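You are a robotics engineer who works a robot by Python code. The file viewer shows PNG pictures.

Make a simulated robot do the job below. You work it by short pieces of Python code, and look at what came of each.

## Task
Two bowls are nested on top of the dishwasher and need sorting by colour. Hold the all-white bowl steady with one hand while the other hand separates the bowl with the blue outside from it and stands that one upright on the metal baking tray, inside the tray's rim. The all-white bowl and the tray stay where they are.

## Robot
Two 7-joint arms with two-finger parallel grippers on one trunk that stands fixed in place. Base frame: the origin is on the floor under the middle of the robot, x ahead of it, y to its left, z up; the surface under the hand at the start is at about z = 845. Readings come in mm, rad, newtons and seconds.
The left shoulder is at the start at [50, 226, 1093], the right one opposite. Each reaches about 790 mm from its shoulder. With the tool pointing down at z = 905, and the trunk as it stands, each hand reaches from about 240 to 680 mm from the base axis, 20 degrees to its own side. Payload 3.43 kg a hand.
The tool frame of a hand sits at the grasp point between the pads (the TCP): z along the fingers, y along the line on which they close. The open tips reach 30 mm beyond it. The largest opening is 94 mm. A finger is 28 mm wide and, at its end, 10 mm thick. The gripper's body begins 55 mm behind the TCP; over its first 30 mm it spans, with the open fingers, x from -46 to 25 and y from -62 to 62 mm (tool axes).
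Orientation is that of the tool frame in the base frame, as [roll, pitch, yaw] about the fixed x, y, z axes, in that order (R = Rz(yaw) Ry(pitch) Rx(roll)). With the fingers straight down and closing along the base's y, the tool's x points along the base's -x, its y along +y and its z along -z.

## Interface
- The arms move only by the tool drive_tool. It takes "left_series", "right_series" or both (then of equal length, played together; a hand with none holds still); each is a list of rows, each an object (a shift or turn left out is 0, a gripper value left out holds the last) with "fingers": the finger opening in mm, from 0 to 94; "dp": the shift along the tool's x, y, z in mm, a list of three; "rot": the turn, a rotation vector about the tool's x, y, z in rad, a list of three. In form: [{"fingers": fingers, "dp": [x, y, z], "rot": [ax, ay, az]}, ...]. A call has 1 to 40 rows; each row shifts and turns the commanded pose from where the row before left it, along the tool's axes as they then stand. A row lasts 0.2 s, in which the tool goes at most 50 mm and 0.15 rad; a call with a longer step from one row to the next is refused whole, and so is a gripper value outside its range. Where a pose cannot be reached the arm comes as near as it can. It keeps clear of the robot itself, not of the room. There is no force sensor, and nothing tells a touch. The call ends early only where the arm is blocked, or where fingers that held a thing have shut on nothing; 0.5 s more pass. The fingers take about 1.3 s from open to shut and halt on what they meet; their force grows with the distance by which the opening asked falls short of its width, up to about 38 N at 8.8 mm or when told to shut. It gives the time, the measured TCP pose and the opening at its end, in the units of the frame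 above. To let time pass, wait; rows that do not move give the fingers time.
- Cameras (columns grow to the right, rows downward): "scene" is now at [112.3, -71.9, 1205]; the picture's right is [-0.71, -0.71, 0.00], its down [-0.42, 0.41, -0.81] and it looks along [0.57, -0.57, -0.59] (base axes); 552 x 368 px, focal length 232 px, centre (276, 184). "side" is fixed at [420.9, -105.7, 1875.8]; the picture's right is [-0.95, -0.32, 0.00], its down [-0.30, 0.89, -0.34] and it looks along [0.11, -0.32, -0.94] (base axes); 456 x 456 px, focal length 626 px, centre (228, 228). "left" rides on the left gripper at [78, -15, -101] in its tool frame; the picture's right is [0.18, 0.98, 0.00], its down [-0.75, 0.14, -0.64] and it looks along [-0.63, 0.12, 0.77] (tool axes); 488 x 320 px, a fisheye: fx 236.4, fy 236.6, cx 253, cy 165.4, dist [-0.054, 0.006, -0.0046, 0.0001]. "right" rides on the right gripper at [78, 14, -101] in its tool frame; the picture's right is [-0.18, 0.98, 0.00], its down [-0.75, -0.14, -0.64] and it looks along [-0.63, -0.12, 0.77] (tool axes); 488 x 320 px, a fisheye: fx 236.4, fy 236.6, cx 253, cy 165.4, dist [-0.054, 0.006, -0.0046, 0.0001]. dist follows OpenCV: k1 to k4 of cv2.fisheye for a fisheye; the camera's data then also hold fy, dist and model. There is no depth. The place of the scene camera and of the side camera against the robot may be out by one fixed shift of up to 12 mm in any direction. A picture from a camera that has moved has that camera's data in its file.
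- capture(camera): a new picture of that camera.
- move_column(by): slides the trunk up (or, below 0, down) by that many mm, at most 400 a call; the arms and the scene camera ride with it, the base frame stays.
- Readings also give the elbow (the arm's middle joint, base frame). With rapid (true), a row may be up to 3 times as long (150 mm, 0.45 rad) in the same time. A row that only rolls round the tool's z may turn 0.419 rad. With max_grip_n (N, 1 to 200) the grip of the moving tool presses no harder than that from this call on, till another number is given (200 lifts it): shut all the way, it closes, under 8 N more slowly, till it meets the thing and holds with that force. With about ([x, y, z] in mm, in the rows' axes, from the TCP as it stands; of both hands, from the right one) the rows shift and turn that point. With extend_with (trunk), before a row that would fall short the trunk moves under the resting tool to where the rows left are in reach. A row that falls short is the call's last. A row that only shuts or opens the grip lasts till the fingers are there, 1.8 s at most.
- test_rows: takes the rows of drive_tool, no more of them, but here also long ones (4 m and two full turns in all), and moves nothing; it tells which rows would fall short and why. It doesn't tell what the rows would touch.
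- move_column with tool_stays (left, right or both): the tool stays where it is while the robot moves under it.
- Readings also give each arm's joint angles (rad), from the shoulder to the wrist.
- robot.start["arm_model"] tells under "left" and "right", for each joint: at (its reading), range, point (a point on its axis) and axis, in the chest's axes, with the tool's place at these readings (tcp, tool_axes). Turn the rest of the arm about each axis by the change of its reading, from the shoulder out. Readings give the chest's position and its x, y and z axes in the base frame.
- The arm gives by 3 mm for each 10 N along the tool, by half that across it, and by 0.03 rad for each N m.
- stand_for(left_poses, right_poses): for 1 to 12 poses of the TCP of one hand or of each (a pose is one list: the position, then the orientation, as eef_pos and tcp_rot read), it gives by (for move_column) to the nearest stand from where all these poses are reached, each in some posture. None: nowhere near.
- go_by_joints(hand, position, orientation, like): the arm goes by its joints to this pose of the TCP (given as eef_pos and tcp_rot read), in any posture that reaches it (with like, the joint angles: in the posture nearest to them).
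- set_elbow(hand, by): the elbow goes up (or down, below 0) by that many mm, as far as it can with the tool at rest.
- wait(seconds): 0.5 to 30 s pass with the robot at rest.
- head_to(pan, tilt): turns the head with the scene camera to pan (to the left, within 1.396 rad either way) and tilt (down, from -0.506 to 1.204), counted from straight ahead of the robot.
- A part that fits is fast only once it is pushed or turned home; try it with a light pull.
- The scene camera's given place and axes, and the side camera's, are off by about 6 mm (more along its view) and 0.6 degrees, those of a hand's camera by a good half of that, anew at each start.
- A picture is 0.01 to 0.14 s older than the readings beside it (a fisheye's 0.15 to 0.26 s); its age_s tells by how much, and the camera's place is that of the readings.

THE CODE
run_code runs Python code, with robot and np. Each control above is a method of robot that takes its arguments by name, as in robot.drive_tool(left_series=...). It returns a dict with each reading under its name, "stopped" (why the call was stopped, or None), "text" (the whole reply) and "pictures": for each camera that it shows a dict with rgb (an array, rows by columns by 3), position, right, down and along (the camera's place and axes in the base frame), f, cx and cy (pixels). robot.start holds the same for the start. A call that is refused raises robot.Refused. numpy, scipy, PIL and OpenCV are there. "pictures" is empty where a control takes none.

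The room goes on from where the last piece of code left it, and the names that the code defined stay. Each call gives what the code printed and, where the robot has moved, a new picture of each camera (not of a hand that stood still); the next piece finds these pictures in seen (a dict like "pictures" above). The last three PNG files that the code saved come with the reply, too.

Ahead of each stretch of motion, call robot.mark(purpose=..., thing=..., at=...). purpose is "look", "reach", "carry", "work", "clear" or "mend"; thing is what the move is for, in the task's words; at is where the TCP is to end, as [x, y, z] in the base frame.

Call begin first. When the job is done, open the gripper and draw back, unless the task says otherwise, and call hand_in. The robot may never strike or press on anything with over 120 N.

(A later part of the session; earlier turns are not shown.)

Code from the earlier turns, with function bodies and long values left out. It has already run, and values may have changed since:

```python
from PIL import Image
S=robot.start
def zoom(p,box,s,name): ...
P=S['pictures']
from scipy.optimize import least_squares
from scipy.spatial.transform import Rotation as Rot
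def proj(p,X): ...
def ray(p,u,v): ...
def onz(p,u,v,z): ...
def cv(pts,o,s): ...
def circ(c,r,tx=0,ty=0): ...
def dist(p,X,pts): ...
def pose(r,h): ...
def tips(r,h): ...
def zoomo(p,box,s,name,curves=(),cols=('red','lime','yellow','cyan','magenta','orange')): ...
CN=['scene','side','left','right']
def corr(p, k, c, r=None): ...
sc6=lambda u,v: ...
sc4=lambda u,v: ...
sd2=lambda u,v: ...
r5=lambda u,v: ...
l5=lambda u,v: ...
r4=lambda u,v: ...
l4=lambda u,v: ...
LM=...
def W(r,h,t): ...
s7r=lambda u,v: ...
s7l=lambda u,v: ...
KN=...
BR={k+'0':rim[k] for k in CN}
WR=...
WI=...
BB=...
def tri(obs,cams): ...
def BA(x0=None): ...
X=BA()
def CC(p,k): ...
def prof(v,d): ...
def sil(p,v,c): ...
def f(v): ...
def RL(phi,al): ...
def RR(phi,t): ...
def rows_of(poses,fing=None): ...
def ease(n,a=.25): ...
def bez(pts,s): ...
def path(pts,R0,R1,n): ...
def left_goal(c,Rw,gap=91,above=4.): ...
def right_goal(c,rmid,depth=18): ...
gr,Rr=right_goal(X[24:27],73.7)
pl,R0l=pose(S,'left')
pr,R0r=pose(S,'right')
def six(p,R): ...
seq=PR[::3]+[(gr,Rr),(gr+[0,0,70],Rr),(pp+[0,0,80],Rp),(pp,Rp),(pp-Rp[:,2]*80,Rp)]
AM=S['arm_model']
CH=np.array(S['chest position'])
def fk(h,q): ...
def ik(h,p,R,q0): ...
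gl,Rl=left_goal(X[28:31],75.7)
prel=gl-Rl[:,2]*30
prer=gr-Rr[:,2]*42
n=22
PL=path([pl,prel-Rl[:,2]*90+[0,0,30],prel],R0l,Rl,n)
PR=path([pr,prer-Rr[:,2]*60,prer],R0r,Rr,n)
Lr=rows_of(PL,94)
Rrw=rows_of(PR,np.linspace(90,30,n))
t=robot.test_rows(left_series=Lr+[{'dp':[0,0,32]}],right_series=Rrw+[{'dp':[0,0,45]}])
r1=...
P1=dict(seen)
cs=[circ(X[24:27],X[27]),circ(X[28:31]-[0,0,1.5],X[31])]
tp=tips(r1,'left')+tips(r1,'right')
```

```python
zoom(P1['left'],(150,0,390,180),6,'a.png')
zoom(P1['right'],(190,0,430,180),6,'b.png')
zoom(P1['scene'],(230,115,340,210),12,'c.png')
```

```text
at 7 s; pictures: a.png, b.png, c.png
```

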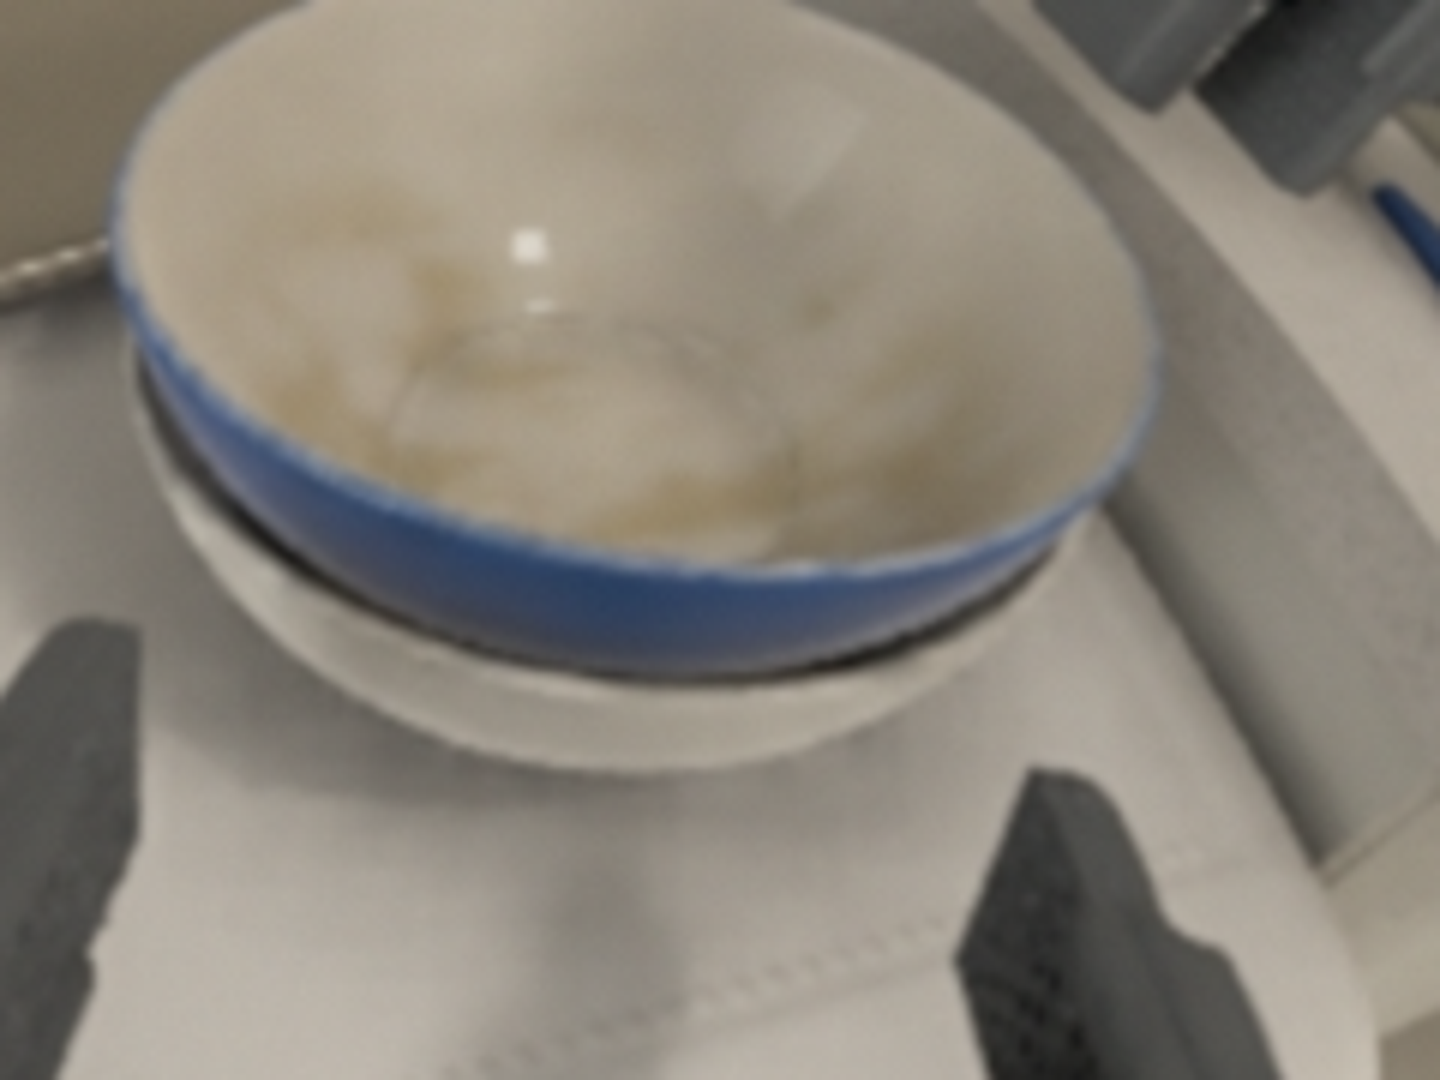

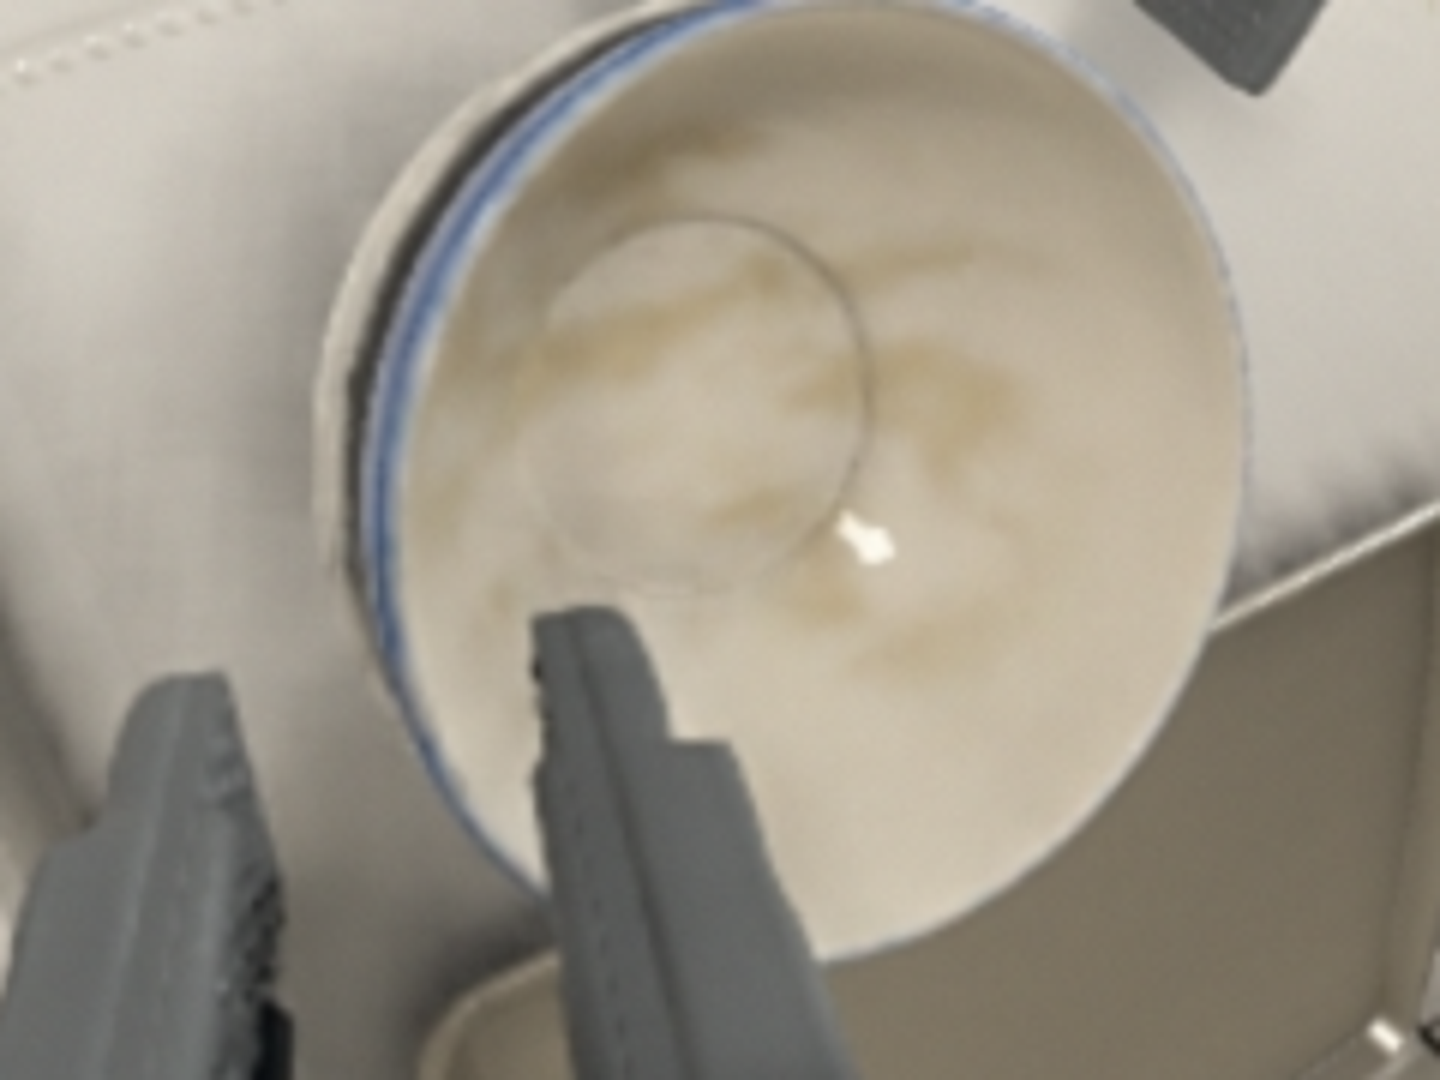

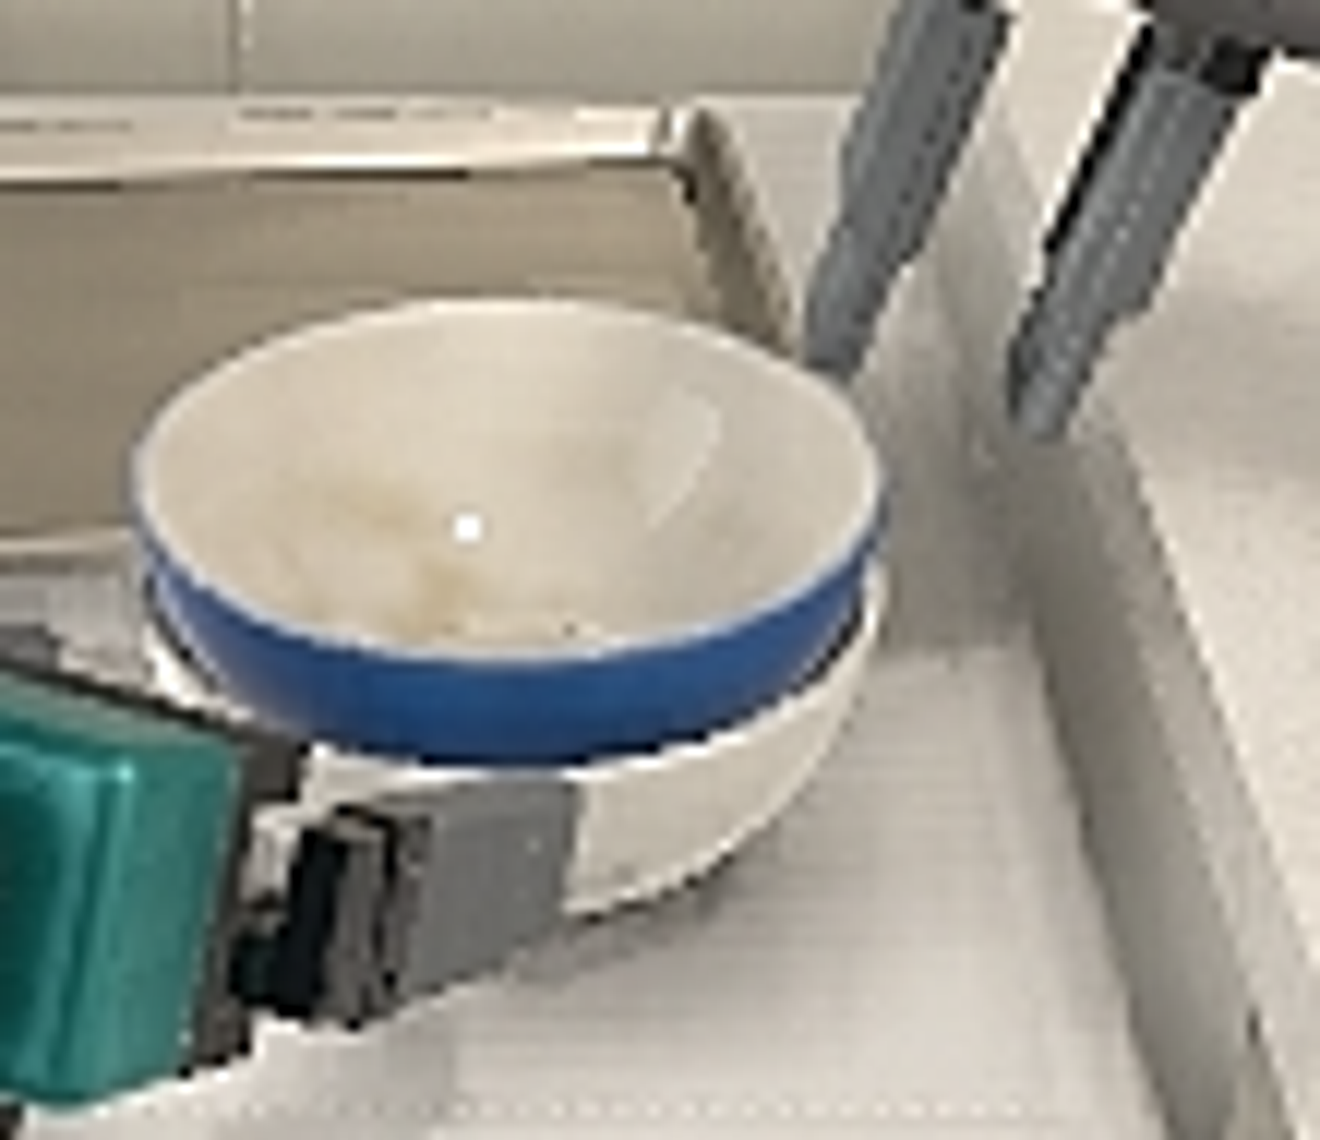

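```python
L6=lambda pts:cv(pts,(150,0),6);R6=lambda pts:cv(pts,(190,0),6);S7=lambda pts:cv(pts,(190,190),7);C12=lambda pts:cv(pts,(230,115),12)
RD=[S,r1];PP=[P,P1]
BR['left1']=L6([(119,235),(150,322),(250,420),(400,498),(600,557),(800,572),(950,553),(1060,508),(1130,440),(1155,350),(1110,222),(1000,108),(880,35),(300,6),(200,64),(138,150)])
BR['right1']=R6([(398,500),(412,380),(465,245),(560,122),(680,32),(1000,17),(1110,95),(1195,220),(1243,400),(1225,590),(1150,735),(1030,865),(900,942),(520,870),(450,780),(405,640)])
WI['left1']=L6([(137,390),(175,470),(260,555),(400,630),(550,675),(700,688),(850,673),(960,630),(1040,568)])
WI['right1']=R6([(347,500),(351,380),(395,250),(470,138),(560,60),(650,10),(352,590)])
WR['right1']=R6([(313,480),(320,370),(362,245),(440,130),(540,48)])
BB['right1']=R6([(700,216),(790,243),(850,310),(871,400),(845,500),(770,570),(680,596),(590,570),(610,238),(540,320)])
BB['left1']=L6([(385,430),(415,365),(480,327),(570,316),(680,337),(765,395),(797,460)])
K2=[(v,h,t,px,s) for v,r_,h,t,px,s in KN]
K2+=[('left1','left',t,L6([px])[0],.7) for t,px in [((1,-1,0),(141,626)),((-1,-1,0),(141,840)),((1,1,0),(1031,766)),((-1,1,0),(954,962))]]
K2+=[('right1','right',t,R6([px])[0],.7) for t,px in [((1,-1,0),(224,670)),((1,1,0),(530,617))]]
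K2+=[('left1','right',t,L6([px])[0],1.5) for t,px in [((-1,-1,0),(1193,92)),((1,-1,0),(1292,196))]]
K2+=[('right1','left',(-1,-1,0),R6([(1256,99)])[0],1.5)]
K2+=[('side1','left',t,S7([px])[0],.6) for t,px in [((1,-1,0),(265,797)),((1,-1,1),(219,797)),((1,1,0),(699,795)),((1,1,1),(744,795))]]
K2+=[('side1','right',t,S7([px])[0],.8) for t,px in [((-1,1,1),(697,225)),((1,1,1),(746,338))]]
K2+=[('scene1','right',t,C12([px])[0],.8) for t,px in [((1,-1,0),(1012,428)),((1,-1,1),(1058,446))]]
LM['brushA'].update({'right1':np.array([91.5,141.5]),'left1':np.array([406.5,64.5])})
def sdist(p,c,r,pts,s,tube):
    Xc=circ(c,r)[:-1:2];q=proj(p,Xc);cen=q.mean(0)
    D=np.linalg.norm(q[None]-pts[:,None],axis=2);i=D.argmin(1);t=q[(i+1)%len(q)]-q[i-1];t/=np.linalg.norm(t,axis=1)[:,None]
    nn=np.c_[t[:,1],-t[:,0]];nn*=np.sign(((q[i]-cen)*nn).sum(1))[:,None]
    return ((pts-q[i])*nn).sum(1)-s*tube*p['f']/np.linalg.norm(Xc[i]-p['position'],axis=1)
MNT={}
for h in('left','right'):
    ps=[];As=[]
    for r_,p_ in zip(RD,PP):
        p,R=pose(r_,h);c=p_[h];ps.append(R.T@(c['position']-p));As.append(R.T@np.c_[c['right'],c['down'],c['along']])
    MNT[h]=(np.array([77.5,-14.5 if h=='left' else 14.5,-101.2]),Rot.from_matrix(As).mean().as_matrix())
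def meas(i,h):
    p,R=pose(RD[i],h);c=PP[i][h];Rc=np.c_[c['right'],c['down'],c['along']]@MNT[h][1].T
    Rm=Rot.from_matrix([R,Rc]).mean().as_matrix()
    return (p+c['position']-Rm@MNT[h][0])/2,Rm
def hcam(h,p,R,c,pic=None):
    q=dict(pic if pic is not None else P[h]);q['position']=p+R@MNT[h][0];q['right'],q['down'],q['along']=(R@MNT[h][1]).T;return corr(q,h,c)
names=list(LM)
def unpack(x):
    C={k:x[6*i:6*i+6] for i,k in enumerate(CN)};T={};cams={};o=39
    for i in range(len(RD)):
        for h in('left','right'):
            p,R=meas(i,h);T[h,i]=(p+x[o:o+3],R@Rot.from_rotvec(x[o+3:o+6]).as_matrix());o+=6
            cams[h+str(i)]=hcam(h,*T[h,i],C[h],PP[i][h])
        for k in('scene','side'):cams[k+str(i)]=corr(PP[i][k],k,C[k])
    return C,T,cams,o
def F(x):
    C,T,cams,o=unpack(x);R=[]
    for k in CN:
        R+=list(C[k][:3]/(8 if k in('scene','side') else 3));R+=list(C[k][3:]/np.radians(.6 if k in('scene','side') else .35))
    R+=list((x[39:o].reshape(-1,6)/[1,1,1,.002,.002,.002]).ravel())
    w,L,Tk=x[35:38];R+=[(w-14)/.7,(L-30)/.5,(Tk-10)/1.5]
    for v,h,(sx,sy,oo),px,s in K2:
        i=int(v[-1]);p,Rm=T[h,i];R+=list((proj(cams[v],p+Rm@[sx*w,sy*(RD[i][h+'_finger_gap']/2+oo*Tk),L])[0]-px)/s)
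    tube=x[32];R+=[(tube-2.2)/.6,x[38]]
    for v in BR:R+=list(sdist(cams[v],x[24:27],x[27],BR[v],0,0)/(.7 if v[-1]=='0' else .8))
    for v in WR:R+=list(sdist(cams[v],x[28:31]-[0,0,tube],x[31],WR[v],1,tube)/.8)
    for v in WI:R+=list(sdist(cams[v],x[28:31]-[0,0,tube],x[31],WI[v],-1,tube)/.7)
    for v in BB:R+=list(sdist(cams[v],[x[24],x[25],x[33]],x[34],BB[v],0,0)/1.2)
    R+=list((x[28:30]-x[24:26])/1.5)
    for i,n in enumerate(names):
        for v,px in LM[n].items():R+=list((proj(cams[v],x[o+3*i:o+3+3*i])[0]-px)/1.)
    return np.array(R)
x0=np.r_[X[:38],0,np.zeros(24),X[38:]];x0[31]=74;x0[32]=2.2
r=least_squares(F,x0,loss='soft_l1',x_scale='jac',max_nfev=30);Y=r.x;sd=np.sqrt(np.diag(np.linalg.inv(r.jac.T@r.jac)))
print('rms',np.sqrt((r.fun**2).mean()),abs(r.fun).max())
print('blue',Y[24:28].round(1),sd[24:28].round(1),'white',Y[28:33].round(1),sd[28:33].round(1),'bottom',Y[33:35].round(1),'finger',Y[35:38].round(1))
C,T,cams,o=unpack(Y)
for k in C:print(k,C[k][:3].round(1),np.degrees(C[k][3:]).round(2))
for k in T:print(k,T[k][0].round(1),pose(RD[k[1]],k[0])[0])
for i,n in enumerate(names):print(n,Y[o+3*i:o+3+3*i].round(1))
```

```text
rms 1.083645557181441 13.287413221703181
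blue [ 470.8 -399.3  936.    73.6] [0.8 0.8 1.1 0.3] white [ 471.2 -399.2  913.9   75.     1.9] [0.8 0.8 1.3 0.5 0.2] bottom [877.9  34.6] finger [13.5 29.8 10.2]
scene [-12.5   5.6   1. ] [ 0.01 -0.04  0.08]
side [-4.9  4.2  1.3] [-0.2   0.23 -0.44]
left [ 4.7 -2.2  3. ] [ 0.31 -0.01  0.11]
right [-2.8  1.1  6.1] [0.12 0.07 0.16]
('left', 0) [ 346.9  -30.  1194.8] [ 346.4  -29.6 1194.8]
('right', 0) [ 377.4 -438.7 1150.9] [ 377.3 -438.2 1151.4]
('left', 1) [ 431.5 -286.5  933.6] [ 430.7 -287.5  933.7]
('right', 1) [ 402.2 -457.2  988. ] [ 401.6 -457.7  987.4]
brushA [ 302.3 -522.2  915.4]
brushB [ 344.2 -574.4  917.2]
drain [ 238.4 -925.3  742.3]
stain [ 629.3 -140.8  843.3]
logo [ 521.5 -116.2  772.4]
disp [ 342.2 -299.5  781.3]
cback [ 712.9 -828.8  905.7]
dback [ 687.7 -785.2  844.6]
cfront [ 282.4 -391.   911.5]
trayNR [ 503.3 -536.   860.4]
trayNL [ 746.5 -254.5  856.5]
trayFR [ 695.6 -701.5  864.3]
trayFL [ 937.8 -421.   861.4]
at 7 s; pictures: none, as the robot has not moved
```

```python
for i,n in enumerate(names):
    for v,px in LM[n].items():
        e=proj(cams[v],Y[o+3*i:o+3+3*i])[0]-px
        if abs(e).max()>2:print(n,v,e.round(1))
print([(i,round(a,1)) for i,a in enumerate(r.fun) if abs(a)>2.2],len(r.fun),51+2*len(K2))
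for v,h,(sx,sy,oo),px,s in K2:
    i=int(v[-1]);p,Rm=T[h,i];e=proj(cams[v],p+Rm@[sx*Y[35],sy*(RD[i][h+'_finger_gap']/2+oo*Y[37]),Y[36]])[0]-px
    if abs(e).max()>1.2:print(v,h,sx,sy,oo,e.round(1))
for v in WI:print(v,sdist(cams[v],Y[28:31]-[0,0,Y[32]],Y[31],WI[v],-1,Y[32]).round(1))
for v in WR:print(v,sdist(cams[v],Y[28:31]-[0,0,Y[32]],Y[31],WR[v],1,Y[32]).round(1))
for v in BR:print(v,sdist(cams[v],Y[24:27],Y[27],BR[v],0,0).round(1))
def tipsP(p,R,g):
    return [np.array([[-13.5,s*g/2,29.8],[13.5,s*g/2,29.8],[13.5,s*(g/2+10),29.8],[-13.5,s*(g/2+10),29.8],[-13.5,s*g/2,29.8]])@R.T+p for s in(-1,1)]
cs=[circ(Y[24:27],Y[27]),circ(Y[28:31]-[0,0,1.9],Y[31])]
gl,Rl=left_goal(Y[28:31],76.5,92,3.5);gr,Rr=right_goal(Y[24:27],73.9,17)
tp=tipsP(*T['left',1],94)+tipsP(gl,Rl,94)
zoomo(cams['left1'],(150,0,390,180),6,'a.png',cs+tp)
zoomo(cams['right1'],(190,0,430,180),6,'b.png',cs+tipsP(*T['right',1],29.7)+tipsP(gr,Rr,29.7))
```

```text
[(95, np.float64(-13.3)), (96, np.float64(-11.6))] 365 113
right1 right 1 -1 0 [ 1.3 -0.5]
left1 right -1 -1 0 [ 0.  -1.7]
left1 right 1 -1 0 [-2. -3.]
right1 left -1 -1 0 [-19.9 -17.4]
scene0 [-0.  -0.1 -0.1  0.   0.3  0.2 -0. ]
right0 [ 0.2  0.3 -0.2 -0.8  0. ]
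left0 [ 0.  -0.5 -1.  -0.3 -0.   0.1]
side0 [-0.4 -0.4 -0.2  0.1]
left1 [ 0.2  0.2  0.2 -0.   0.3 -0.1 -0.  -0.5 -0.2]
right1 [-0.9  0.1  0.1  0.2  0.2  1.1  0.3]
side0 [ 0.  -0.4 -0.4 -0.1]
right0 [ 0.4  0.7 -0.2 -1.3 -0.1]
right1 [-0.1  0.6  0.5 -0.  -1. ]
scene0 [ 0.5  0.4  0.3  0.3  0.1 -0.  -0.3 -0.5  0.3  0.4  0.1 -0.  -0.2 -0.3
 -0.3 -0.4]
side0 [ 0.2  0.1  0.7  0.2  0.4  0.9  0.9  0.8  0.6  0.5  0.4  0.1  0.1 -0.1
  0.3  0.5]
left0 [ 0.5  0.6  0.2  0.6  0.7  0.6  0.4  0.2  0.  -0.2 -0.3  0.   0.3 -0. ]
right0 [ 0.1 -0.3 -0.4 -0.4  0.4 -0.8 -0.4  0.3  0.6  0.6 -0.2 -0.4  0.1  0.1
  0.1]
left1 [-0.4 -0.3 -0.5 -0.5  0.2 -0.  -0.1 -0.3 -0.3  0.  -0.1 -0.1  0.  -0.
  0.  -1. ]
right1 [-1.   0.1  0.4  0.1  0.4 -0.1 -1.  -1.7 -0.8  0.7  0.   0.1  0.5 -0.6
 -0.3 -1. ]
at 7 s; pictures: a.png, b.png
```

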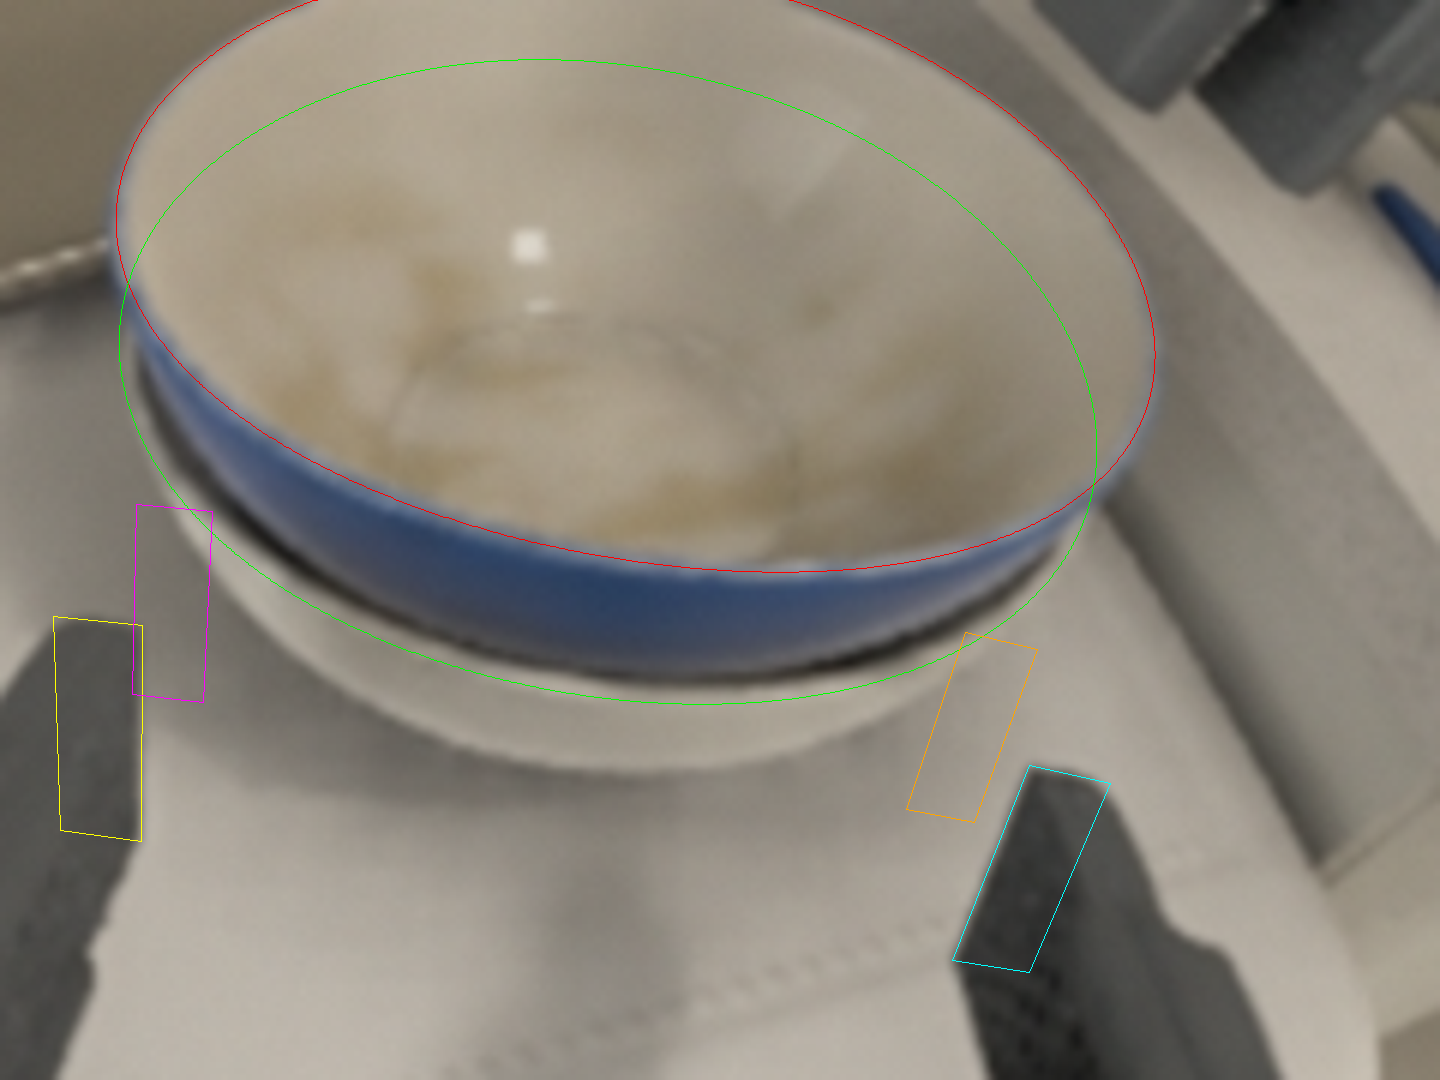

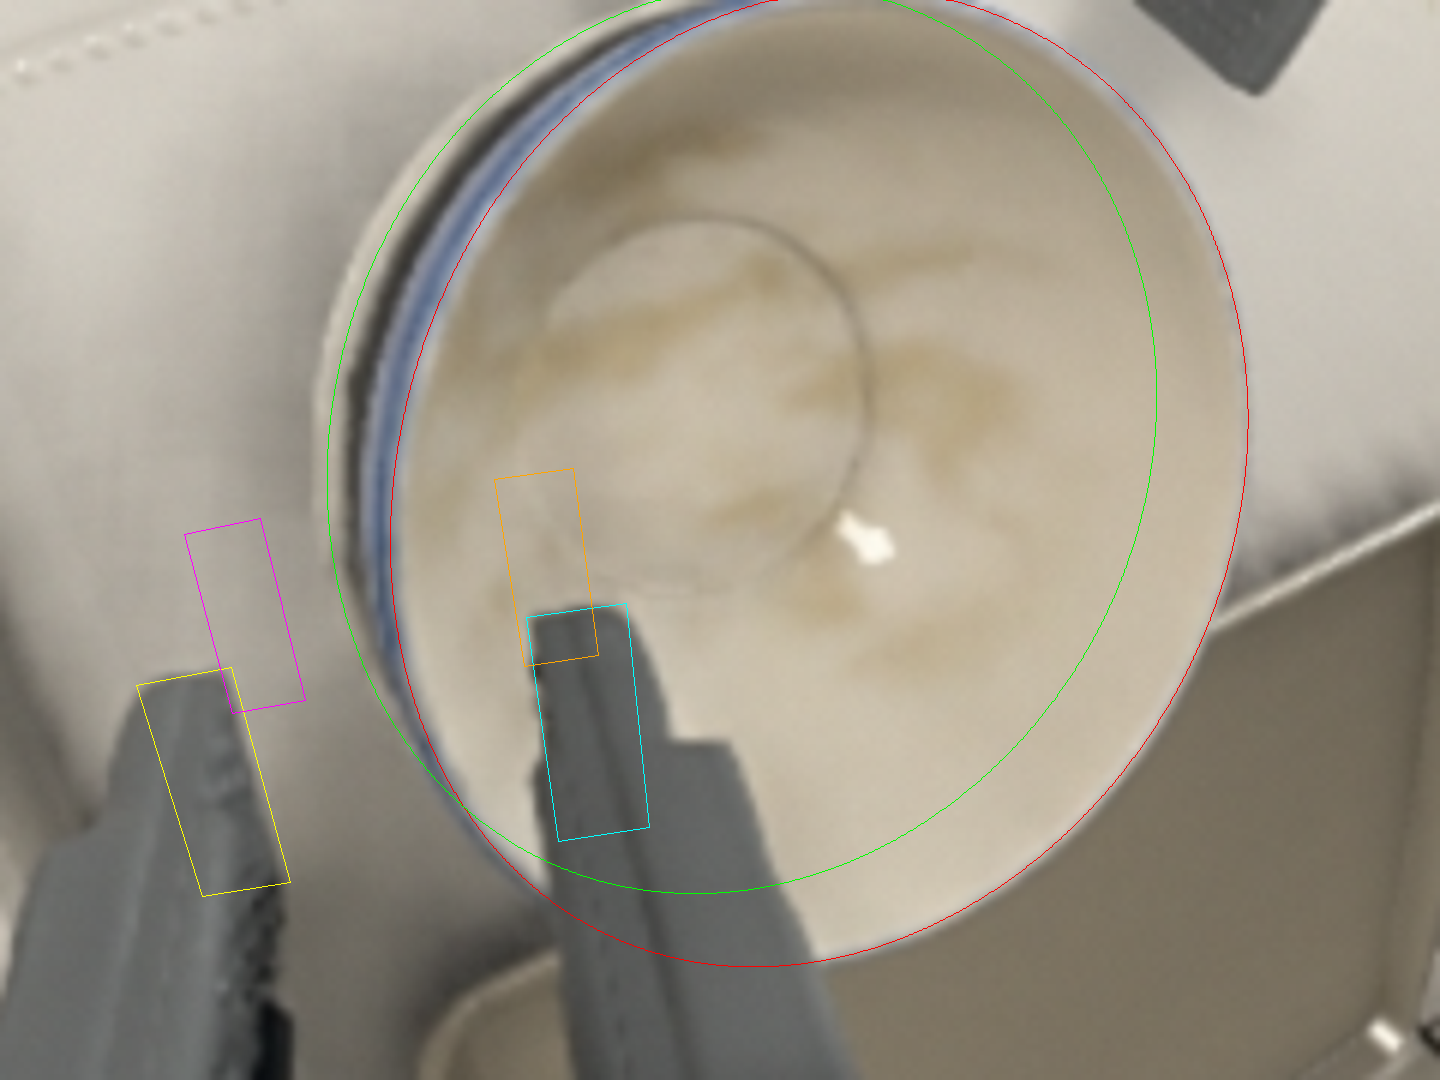

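```python
gl,Rl=left_goal(Y[28:31]-[0,0,.5],76.3,92,3.5);gr,Rr=right_goal(Y[24:27],74.0,17.5)
n=7
Lr=rows_of(path([T['left',1][0],gl],T['left',1][1],Rl,n));Rrw=rows_of(path([T['right',1][0],gr],T['right',1][1],Rr,n))
robot.mark(purpose='reach',thing='all-white bowl (left hand) and bowl with the blue outside (right hand)',at=[float(a) for a in gl])
r2=robot.drive_tool(left_series=Lr,right_series=Rrw);print(r2['text']);print(gl,gr)
if not r2['stopped']:
    robot.mark(purpose='work',thing='all-white bowl: hold it steady',at=[float(a) for a in gl])
    r3=robot.drive_tool(left_series=[{'fingers':86}],max_grip_n=5);print(r3['text'])
print(r2['pictures'].keys())
```

```text
time_s: 9.1
left_eef_pos: [441.1, -315.7, 918.8]
left_tcp_rot: [3.137, -1.087, -1.233]
left_finger_gap: 94.1
left_joint angles: [1.689, -0.326, -2.023, 1.197, 0.763, -0.194, -1.943]
left_elbow: [331.0, 111.1, 1118.3]
right_eef_pos: [411.3, -449.2, 947.7]
right_tcp_rot: [2.846, 0.003, 2.271]
right_finger_gap: 29.7
right_joint angles: [-0.124, 1.77, 0.07, 1.758, -1.237, 1.222, -2.105]
right_elbow: [79.2, -522.3, 1155.3]
left joints allow a turn about the tool's z of: [2.094, -3.142]
right joints allow a turn about the tool's z of: [5.934, -0.873]
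trunk travel left (down, up): [-121.0, 146.0]
chest position: [1.3, -0.3, 1096.0]
chest axes: [[1.0, 0.0, 0.0], [0.0, 1.0, 0.0001], [0.0, -0.0001, 1.0]]
head pan, tilt: [-0.784, 0.628]
[ 441.50865241 -313.11091063  918.80512228] [ 411.36960276 -449.13136901  947.67991093]
time_s: 10.1
left_eef_pos: [440.2, -314.5, 920.6]
left_tcp_rot: [3.136, -1.089, -1.236]
left_finger_gap: 87.1
left_joint angles: [1.684, -0.323, -2.016, 1.201, 0.756, -0.195, -1.944]
left_elbow: [333.0, 110.5, 1118.3]
right_eef_pos: [411.1, -448.9, 948.1]
right_tcp_rot: [2.846, 0.003, 2.271]
right_finger_gap: 29.7
right_joint angles: [-0.122, 1.77, 0.07, 1.758, -1.239, 1.222, -2.105]
right_elbow: [76.7, -521.6, 1149.9]
left joints allow a turn about the tool's z of: [2.094, -3.142]
trunk travel left (down, up): [-121.0, 146.0]
chest position: [1.0, 0.0, 1096.0]
chest axes: [[1.0, 0.0, 0.0003], [0.0, 1.0, -0.0004], [-0.0003, 0.0004, 1.0]]
head pan, tilt: [-0.782, 0.628]
dict_keys([])
at 10 s; pictures: scene, right, left, side
```

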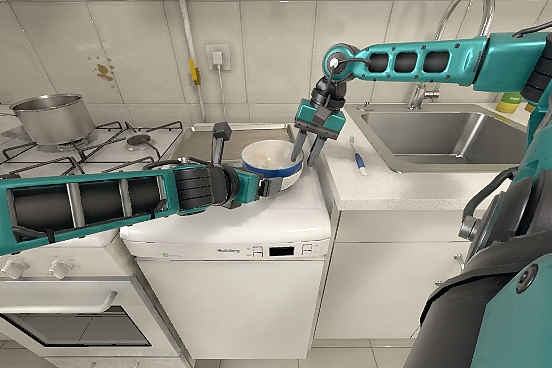

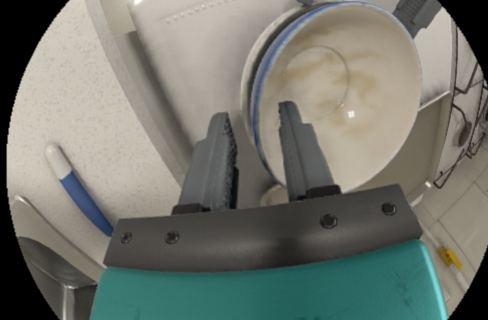

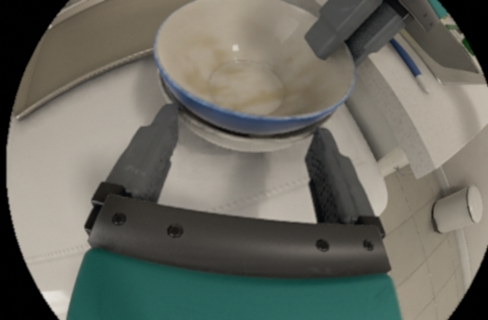

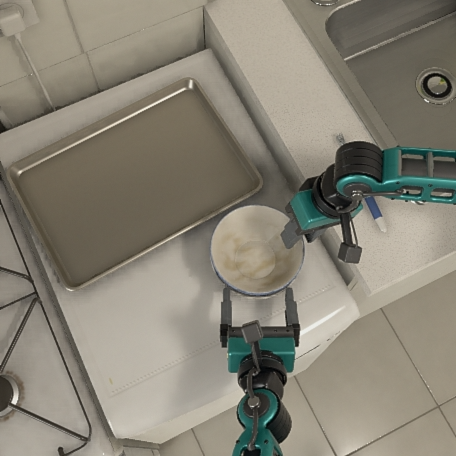

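```python
P2=dict(seen);RD.append(r3);PP.append(P2)
def hc(i,h):return hcam(h,*meas(i,h),C[h],PP[i][h])
cl,cr=hc(2,'left'),hc(2,'right')
print(meas(2,'left')[0],meas(2,'right')[0])
zoomo(cl,(140,0,380,180),6,'a.png',cs)
zoomo(cr,(210,0,450,200),6,'b.png',cs)
a=zoomo(corr(P2['side'],'side',C['side']),(200,195,320,320),6,None,cs);b=zoomo(corr(P2['scene'],'scene',C['scene']),(235,120,330,205),8,None,cs)
im=Image.new('RGB',(1480,750));im.paste(a,(0,0));im.paste(b,(720,0));im.save('c.png')
```

```text
[ 441.39017875 -313.90157384  920.36850826] [ 411.53544225 -448.93686474  948.47704004]
at 10 s; pictures: a.png, b.png, c.png
```

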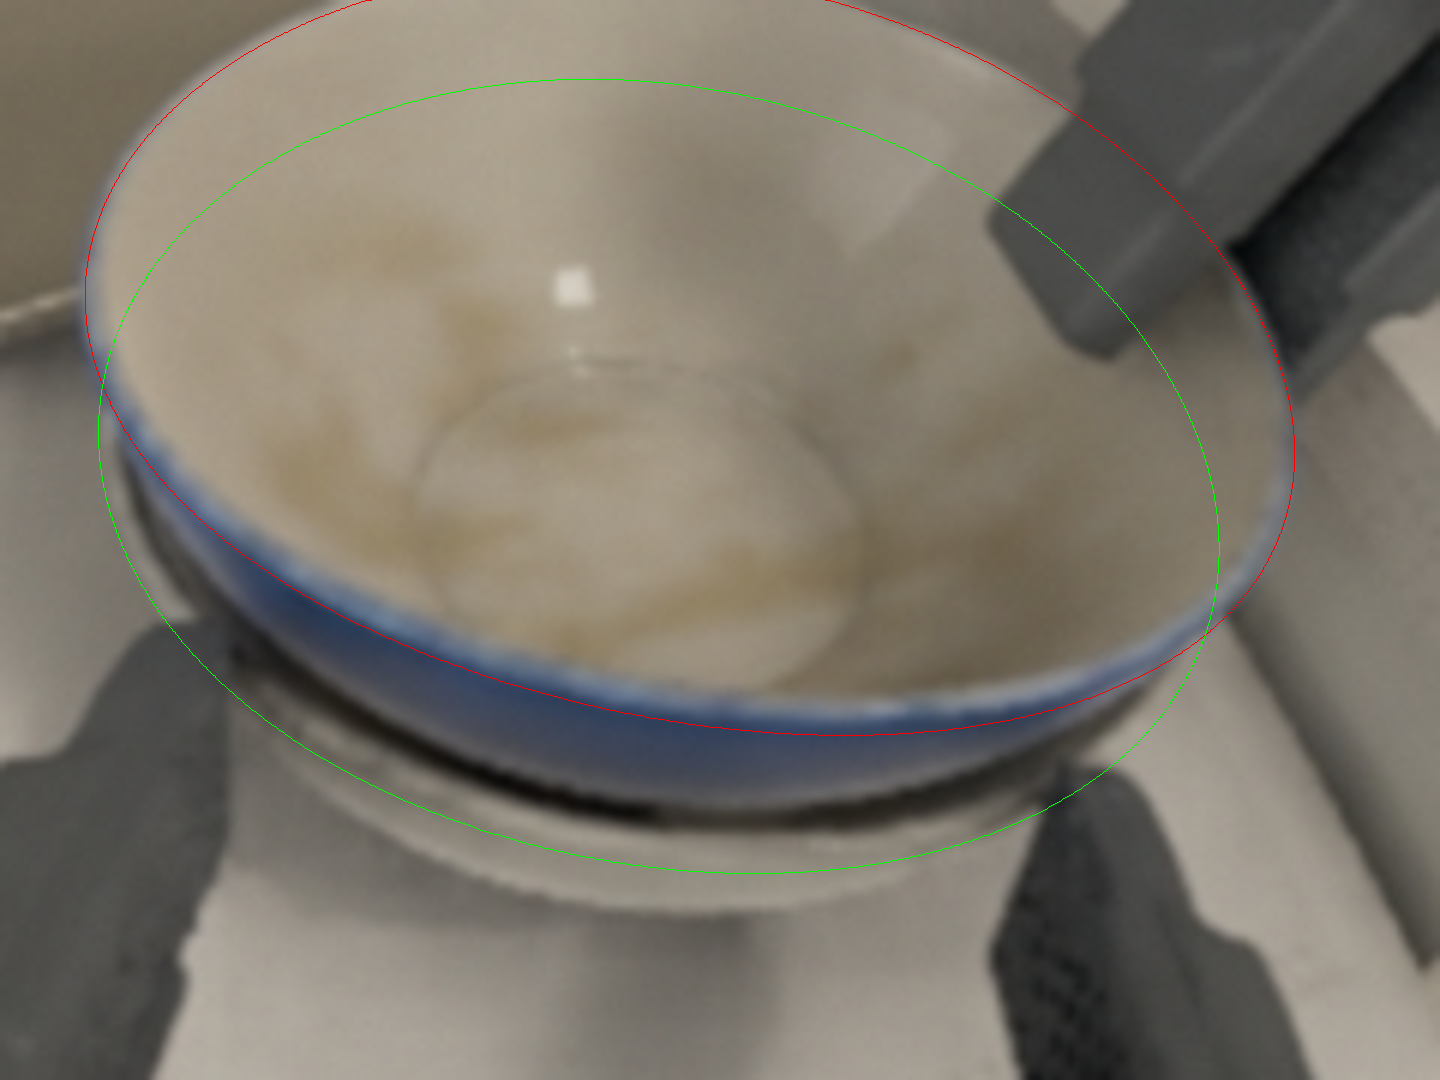

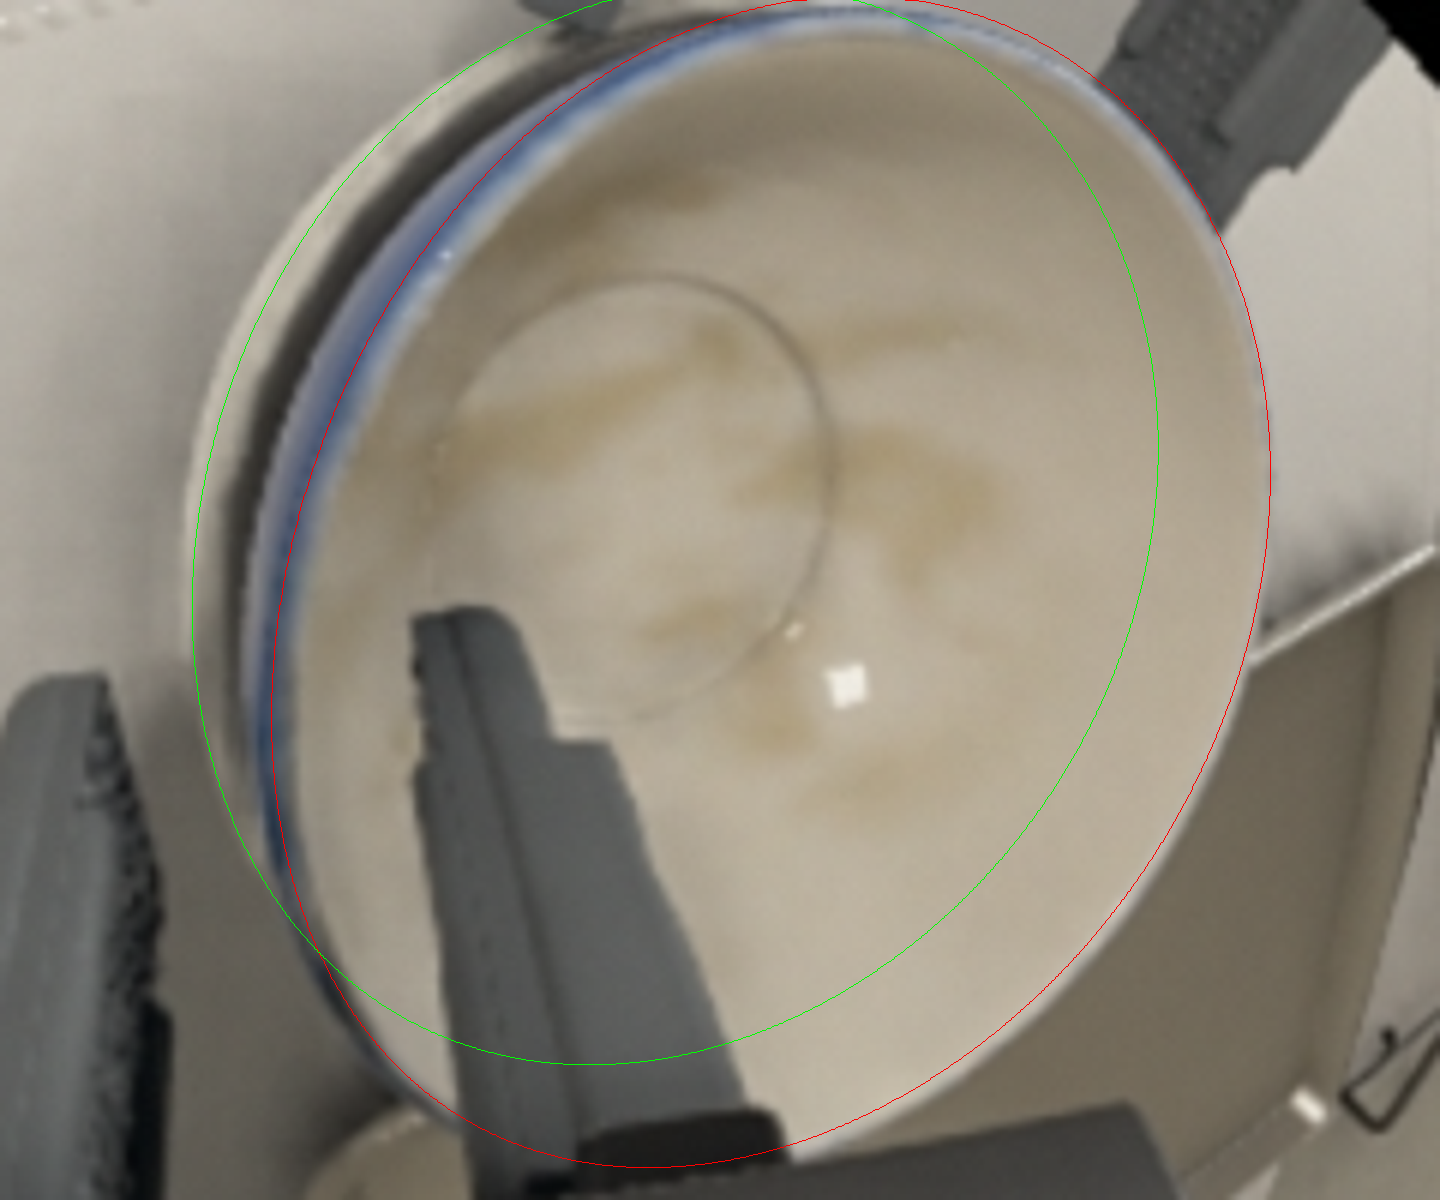

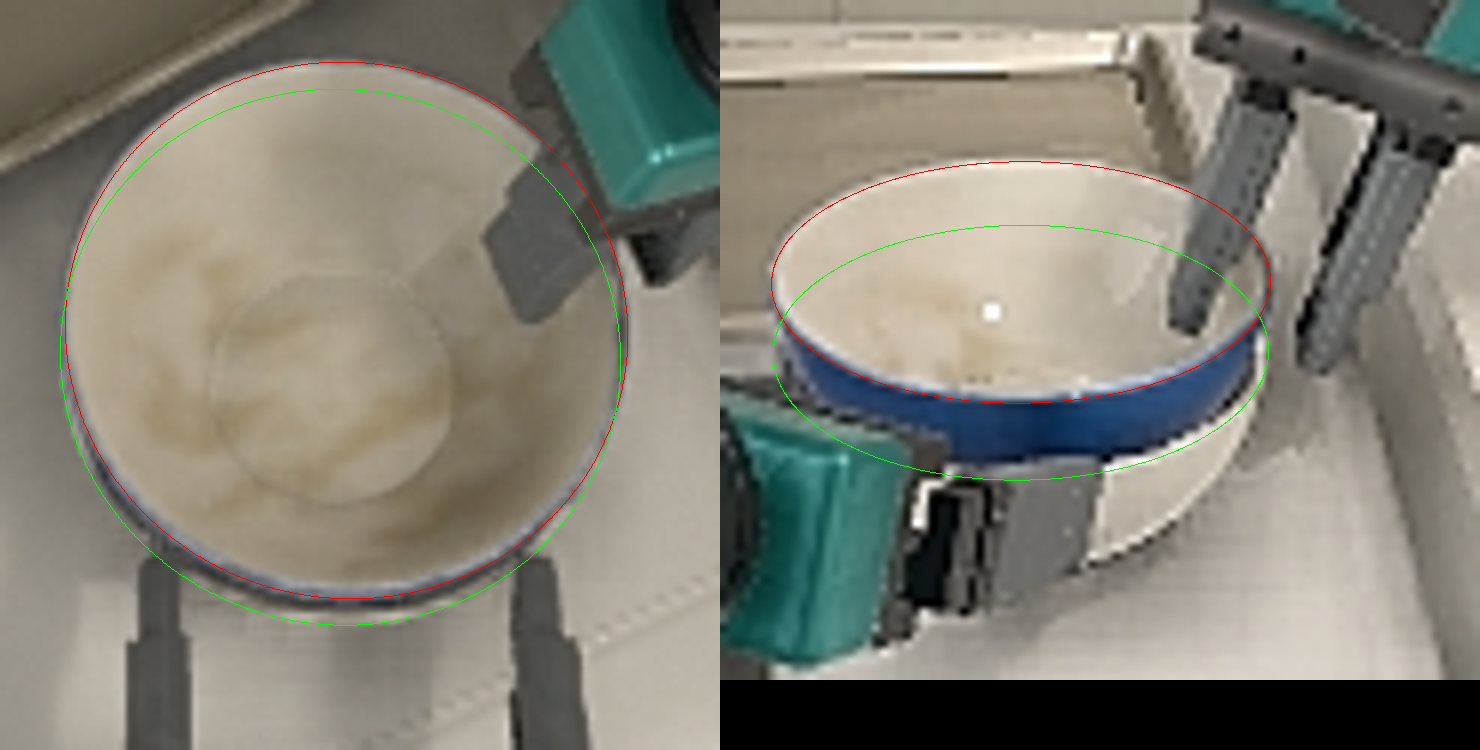

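```python
br=cv([(283,740),(298,560),(350,410),(445,257),(560,138),(700,52),(860,22),(1000,45),(1110,105),(1210,240),(1262,420),(1262,580),(1200,785),(1090,955),(950,1085),(820,1152),(430,1098),(350,1010),(298,880)],(210,0),6)
bl=cv([(90,290),(120,405),(200,505),(310,585),(450,650),(620,694),(850,713),(1050,692),(1170,640),(1250,565),(1290,440),(1255,305),(1060,115),(950,50),(830,8),(360,6),(230,65),(130,170)],(140,0),6)
f=lambda v:np.r_[sdist(cr,v[:3],Y[27],br,0,0)]
a=least_squares(f,Y[24:27]);print(a.x,a.fun.round(1))
b=least_squares(lambda v:sdist(cl,v[:3],Y[27],bl,0,0),Y[24:27]);print(b.x,b.fun.round(1))
p,R=meas(2,'right')
for c_,r_ in((a.x,Y[27]),(a.x+Y[28:31]-Y[24:27],Y[31])):
    q=(circ(c_,r_)-p)@R;q=q[q[:,1]<40]
    for x_ in(-13,0,13):print(q[abs(q[:,0]-x_).argmin()].round(1))
```

```text
[ 472.61789531 -400.90828544  936.01247864] [-0.5  0.8  0.8  0.2  0.1  0.2 -0.5 -0.3  0.4 -0.6 -0.7 -0.1  0.2  0.4
  1.1  1.  -1.  -0.4 -0.4]
[ 471.83839016 -401.52116077  934.704223  ] [ 0.4  0.3  0.2  0.3  0.2 -0.4 -1.1 -0.2 -0.1  0.2  0.9  1.2 -1.  -0.6
 -1.  -0.4  0.2 -0.4]
[-12.9   1.   13.4]
[-0.1  0.3 13.1]
[13.   1.9 13.6]
[-12.9  -6.5  34.2]
[ 0.1 -7.1 34. ]
[13.1 -5.5 34.5]
at 10 s; pictures: none, as the robot has not moved
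```

```python
robot.mark(purpose='reach',thing='bowl with the blue outside',at=[float(a) for a in gr+Rr@[0,.8,1]])
r4=robot.drive_tool(right_series=[{'dp':[0,.8,1.],'fingers':24},{'fingers':0}],max_grip_n=200);print(r4['text'])
```

```text
time_s: 11.0
left_eef_pos: [440.2, -314.6, 920.6]
left_tcp_rot: [3.136, -1.089, -1.236]
left_finger_gap: 87.1
left_joint angles: [1.686, -0.323, -2.018, 1.201, 0.756, -0.195, -1.944]
left_elbow: [331.7, 113.2, 1117.6]
right_eef_pos: [413.4, -448.8, 948.6]
right_tcp_rot: [2.842, 0.001, 2.264]
right_finger_gap: 5.0
right_joint angles: [-0.145, 1.777, 0.084, 1.754, -1.23, 1.21, -2.101]
right_elbow: [76.8, -522.3, 1155.4]
right joints allow a turn about the tool's z of: [5.934, -0.873]
trunk travel left (down, up): [-121.0, 146.0]
chest position: [1.1, -0.2, 1096.0]
chest axes: [[1.0, 0.0, 0.0003], [0.0, 1.0, -0.0001], [-0.0003, 0.0001, 1.0]]
head pan, tilt: [-0.784, 0.628]
at 11 s; pictures: scene, right, side
```

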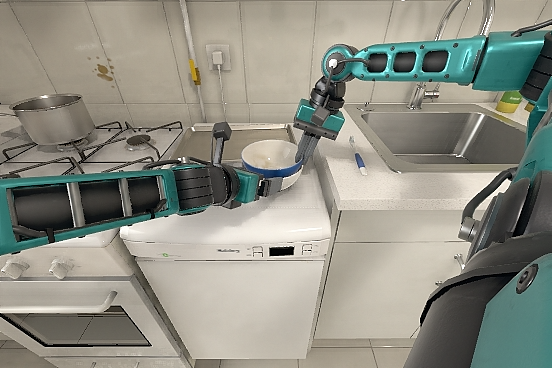

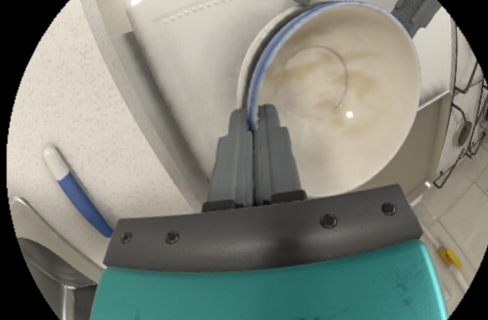

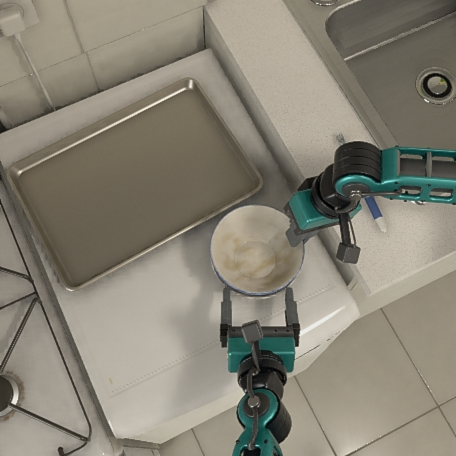

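```python
p4,R4=pose(r4,'right')
zs=np.cumsum([0,1.5,3,4.5,6,8,9,10,10,9,6,3])
poses=[(p4+[0,0,z],R4) for z in zs]
robot.mark(purpose='carry',thing='bowl with the blue outside: lift it out of the all-white bowl',at=[float(a) for a in poses[-1][0]])
r5=robot.drive_tool(right_series=rows_of(poses));print(r5['text'])
cL=robot.capture(camera='left')['pictures']['left'];zoom(cL,(100,0,420,220),4,'a.png')
```

```text
time_s: 13.6
left_eef_pos: [440.5, -314.7, 918.9]
left_tcp_rot: [3.135, -1.087, -1.235]
left_finger_gap: 87.1
left_joint angles: [1.688, -0.326, -2.021, 1.197, 0.761, -0.19, -1.944]
left_elbow: [330.5, 110.5, 1120.1]
right_eef_pos: [412.8, -449.2, 1016.4]
right_tcp_rot: [2.845, -0.001, 2.272]
right_finger_gap: 4.9
right_joint angles: [-0.08, 1.862, 0.157, 1.703, -1.119, 1.347, -2.115]
right_elbow: [77.8, -518.4, 1181.2]
right joints allow a turn about the tool's z of: [5.76, -0.873]
trunk travel left (down, up): [-121.0, 146.0]
chest position: [1.4, -0.4, 1096.0]
chest axes: [[1.0, 0.0, -0.0001], [0.0, 1.0, 0.0001], [0.0001, -0.0001, 1.0]]
head pan, tilt: [-0.782, 0.628]
at 14 s; pictures: scene, right, side, a.png
```

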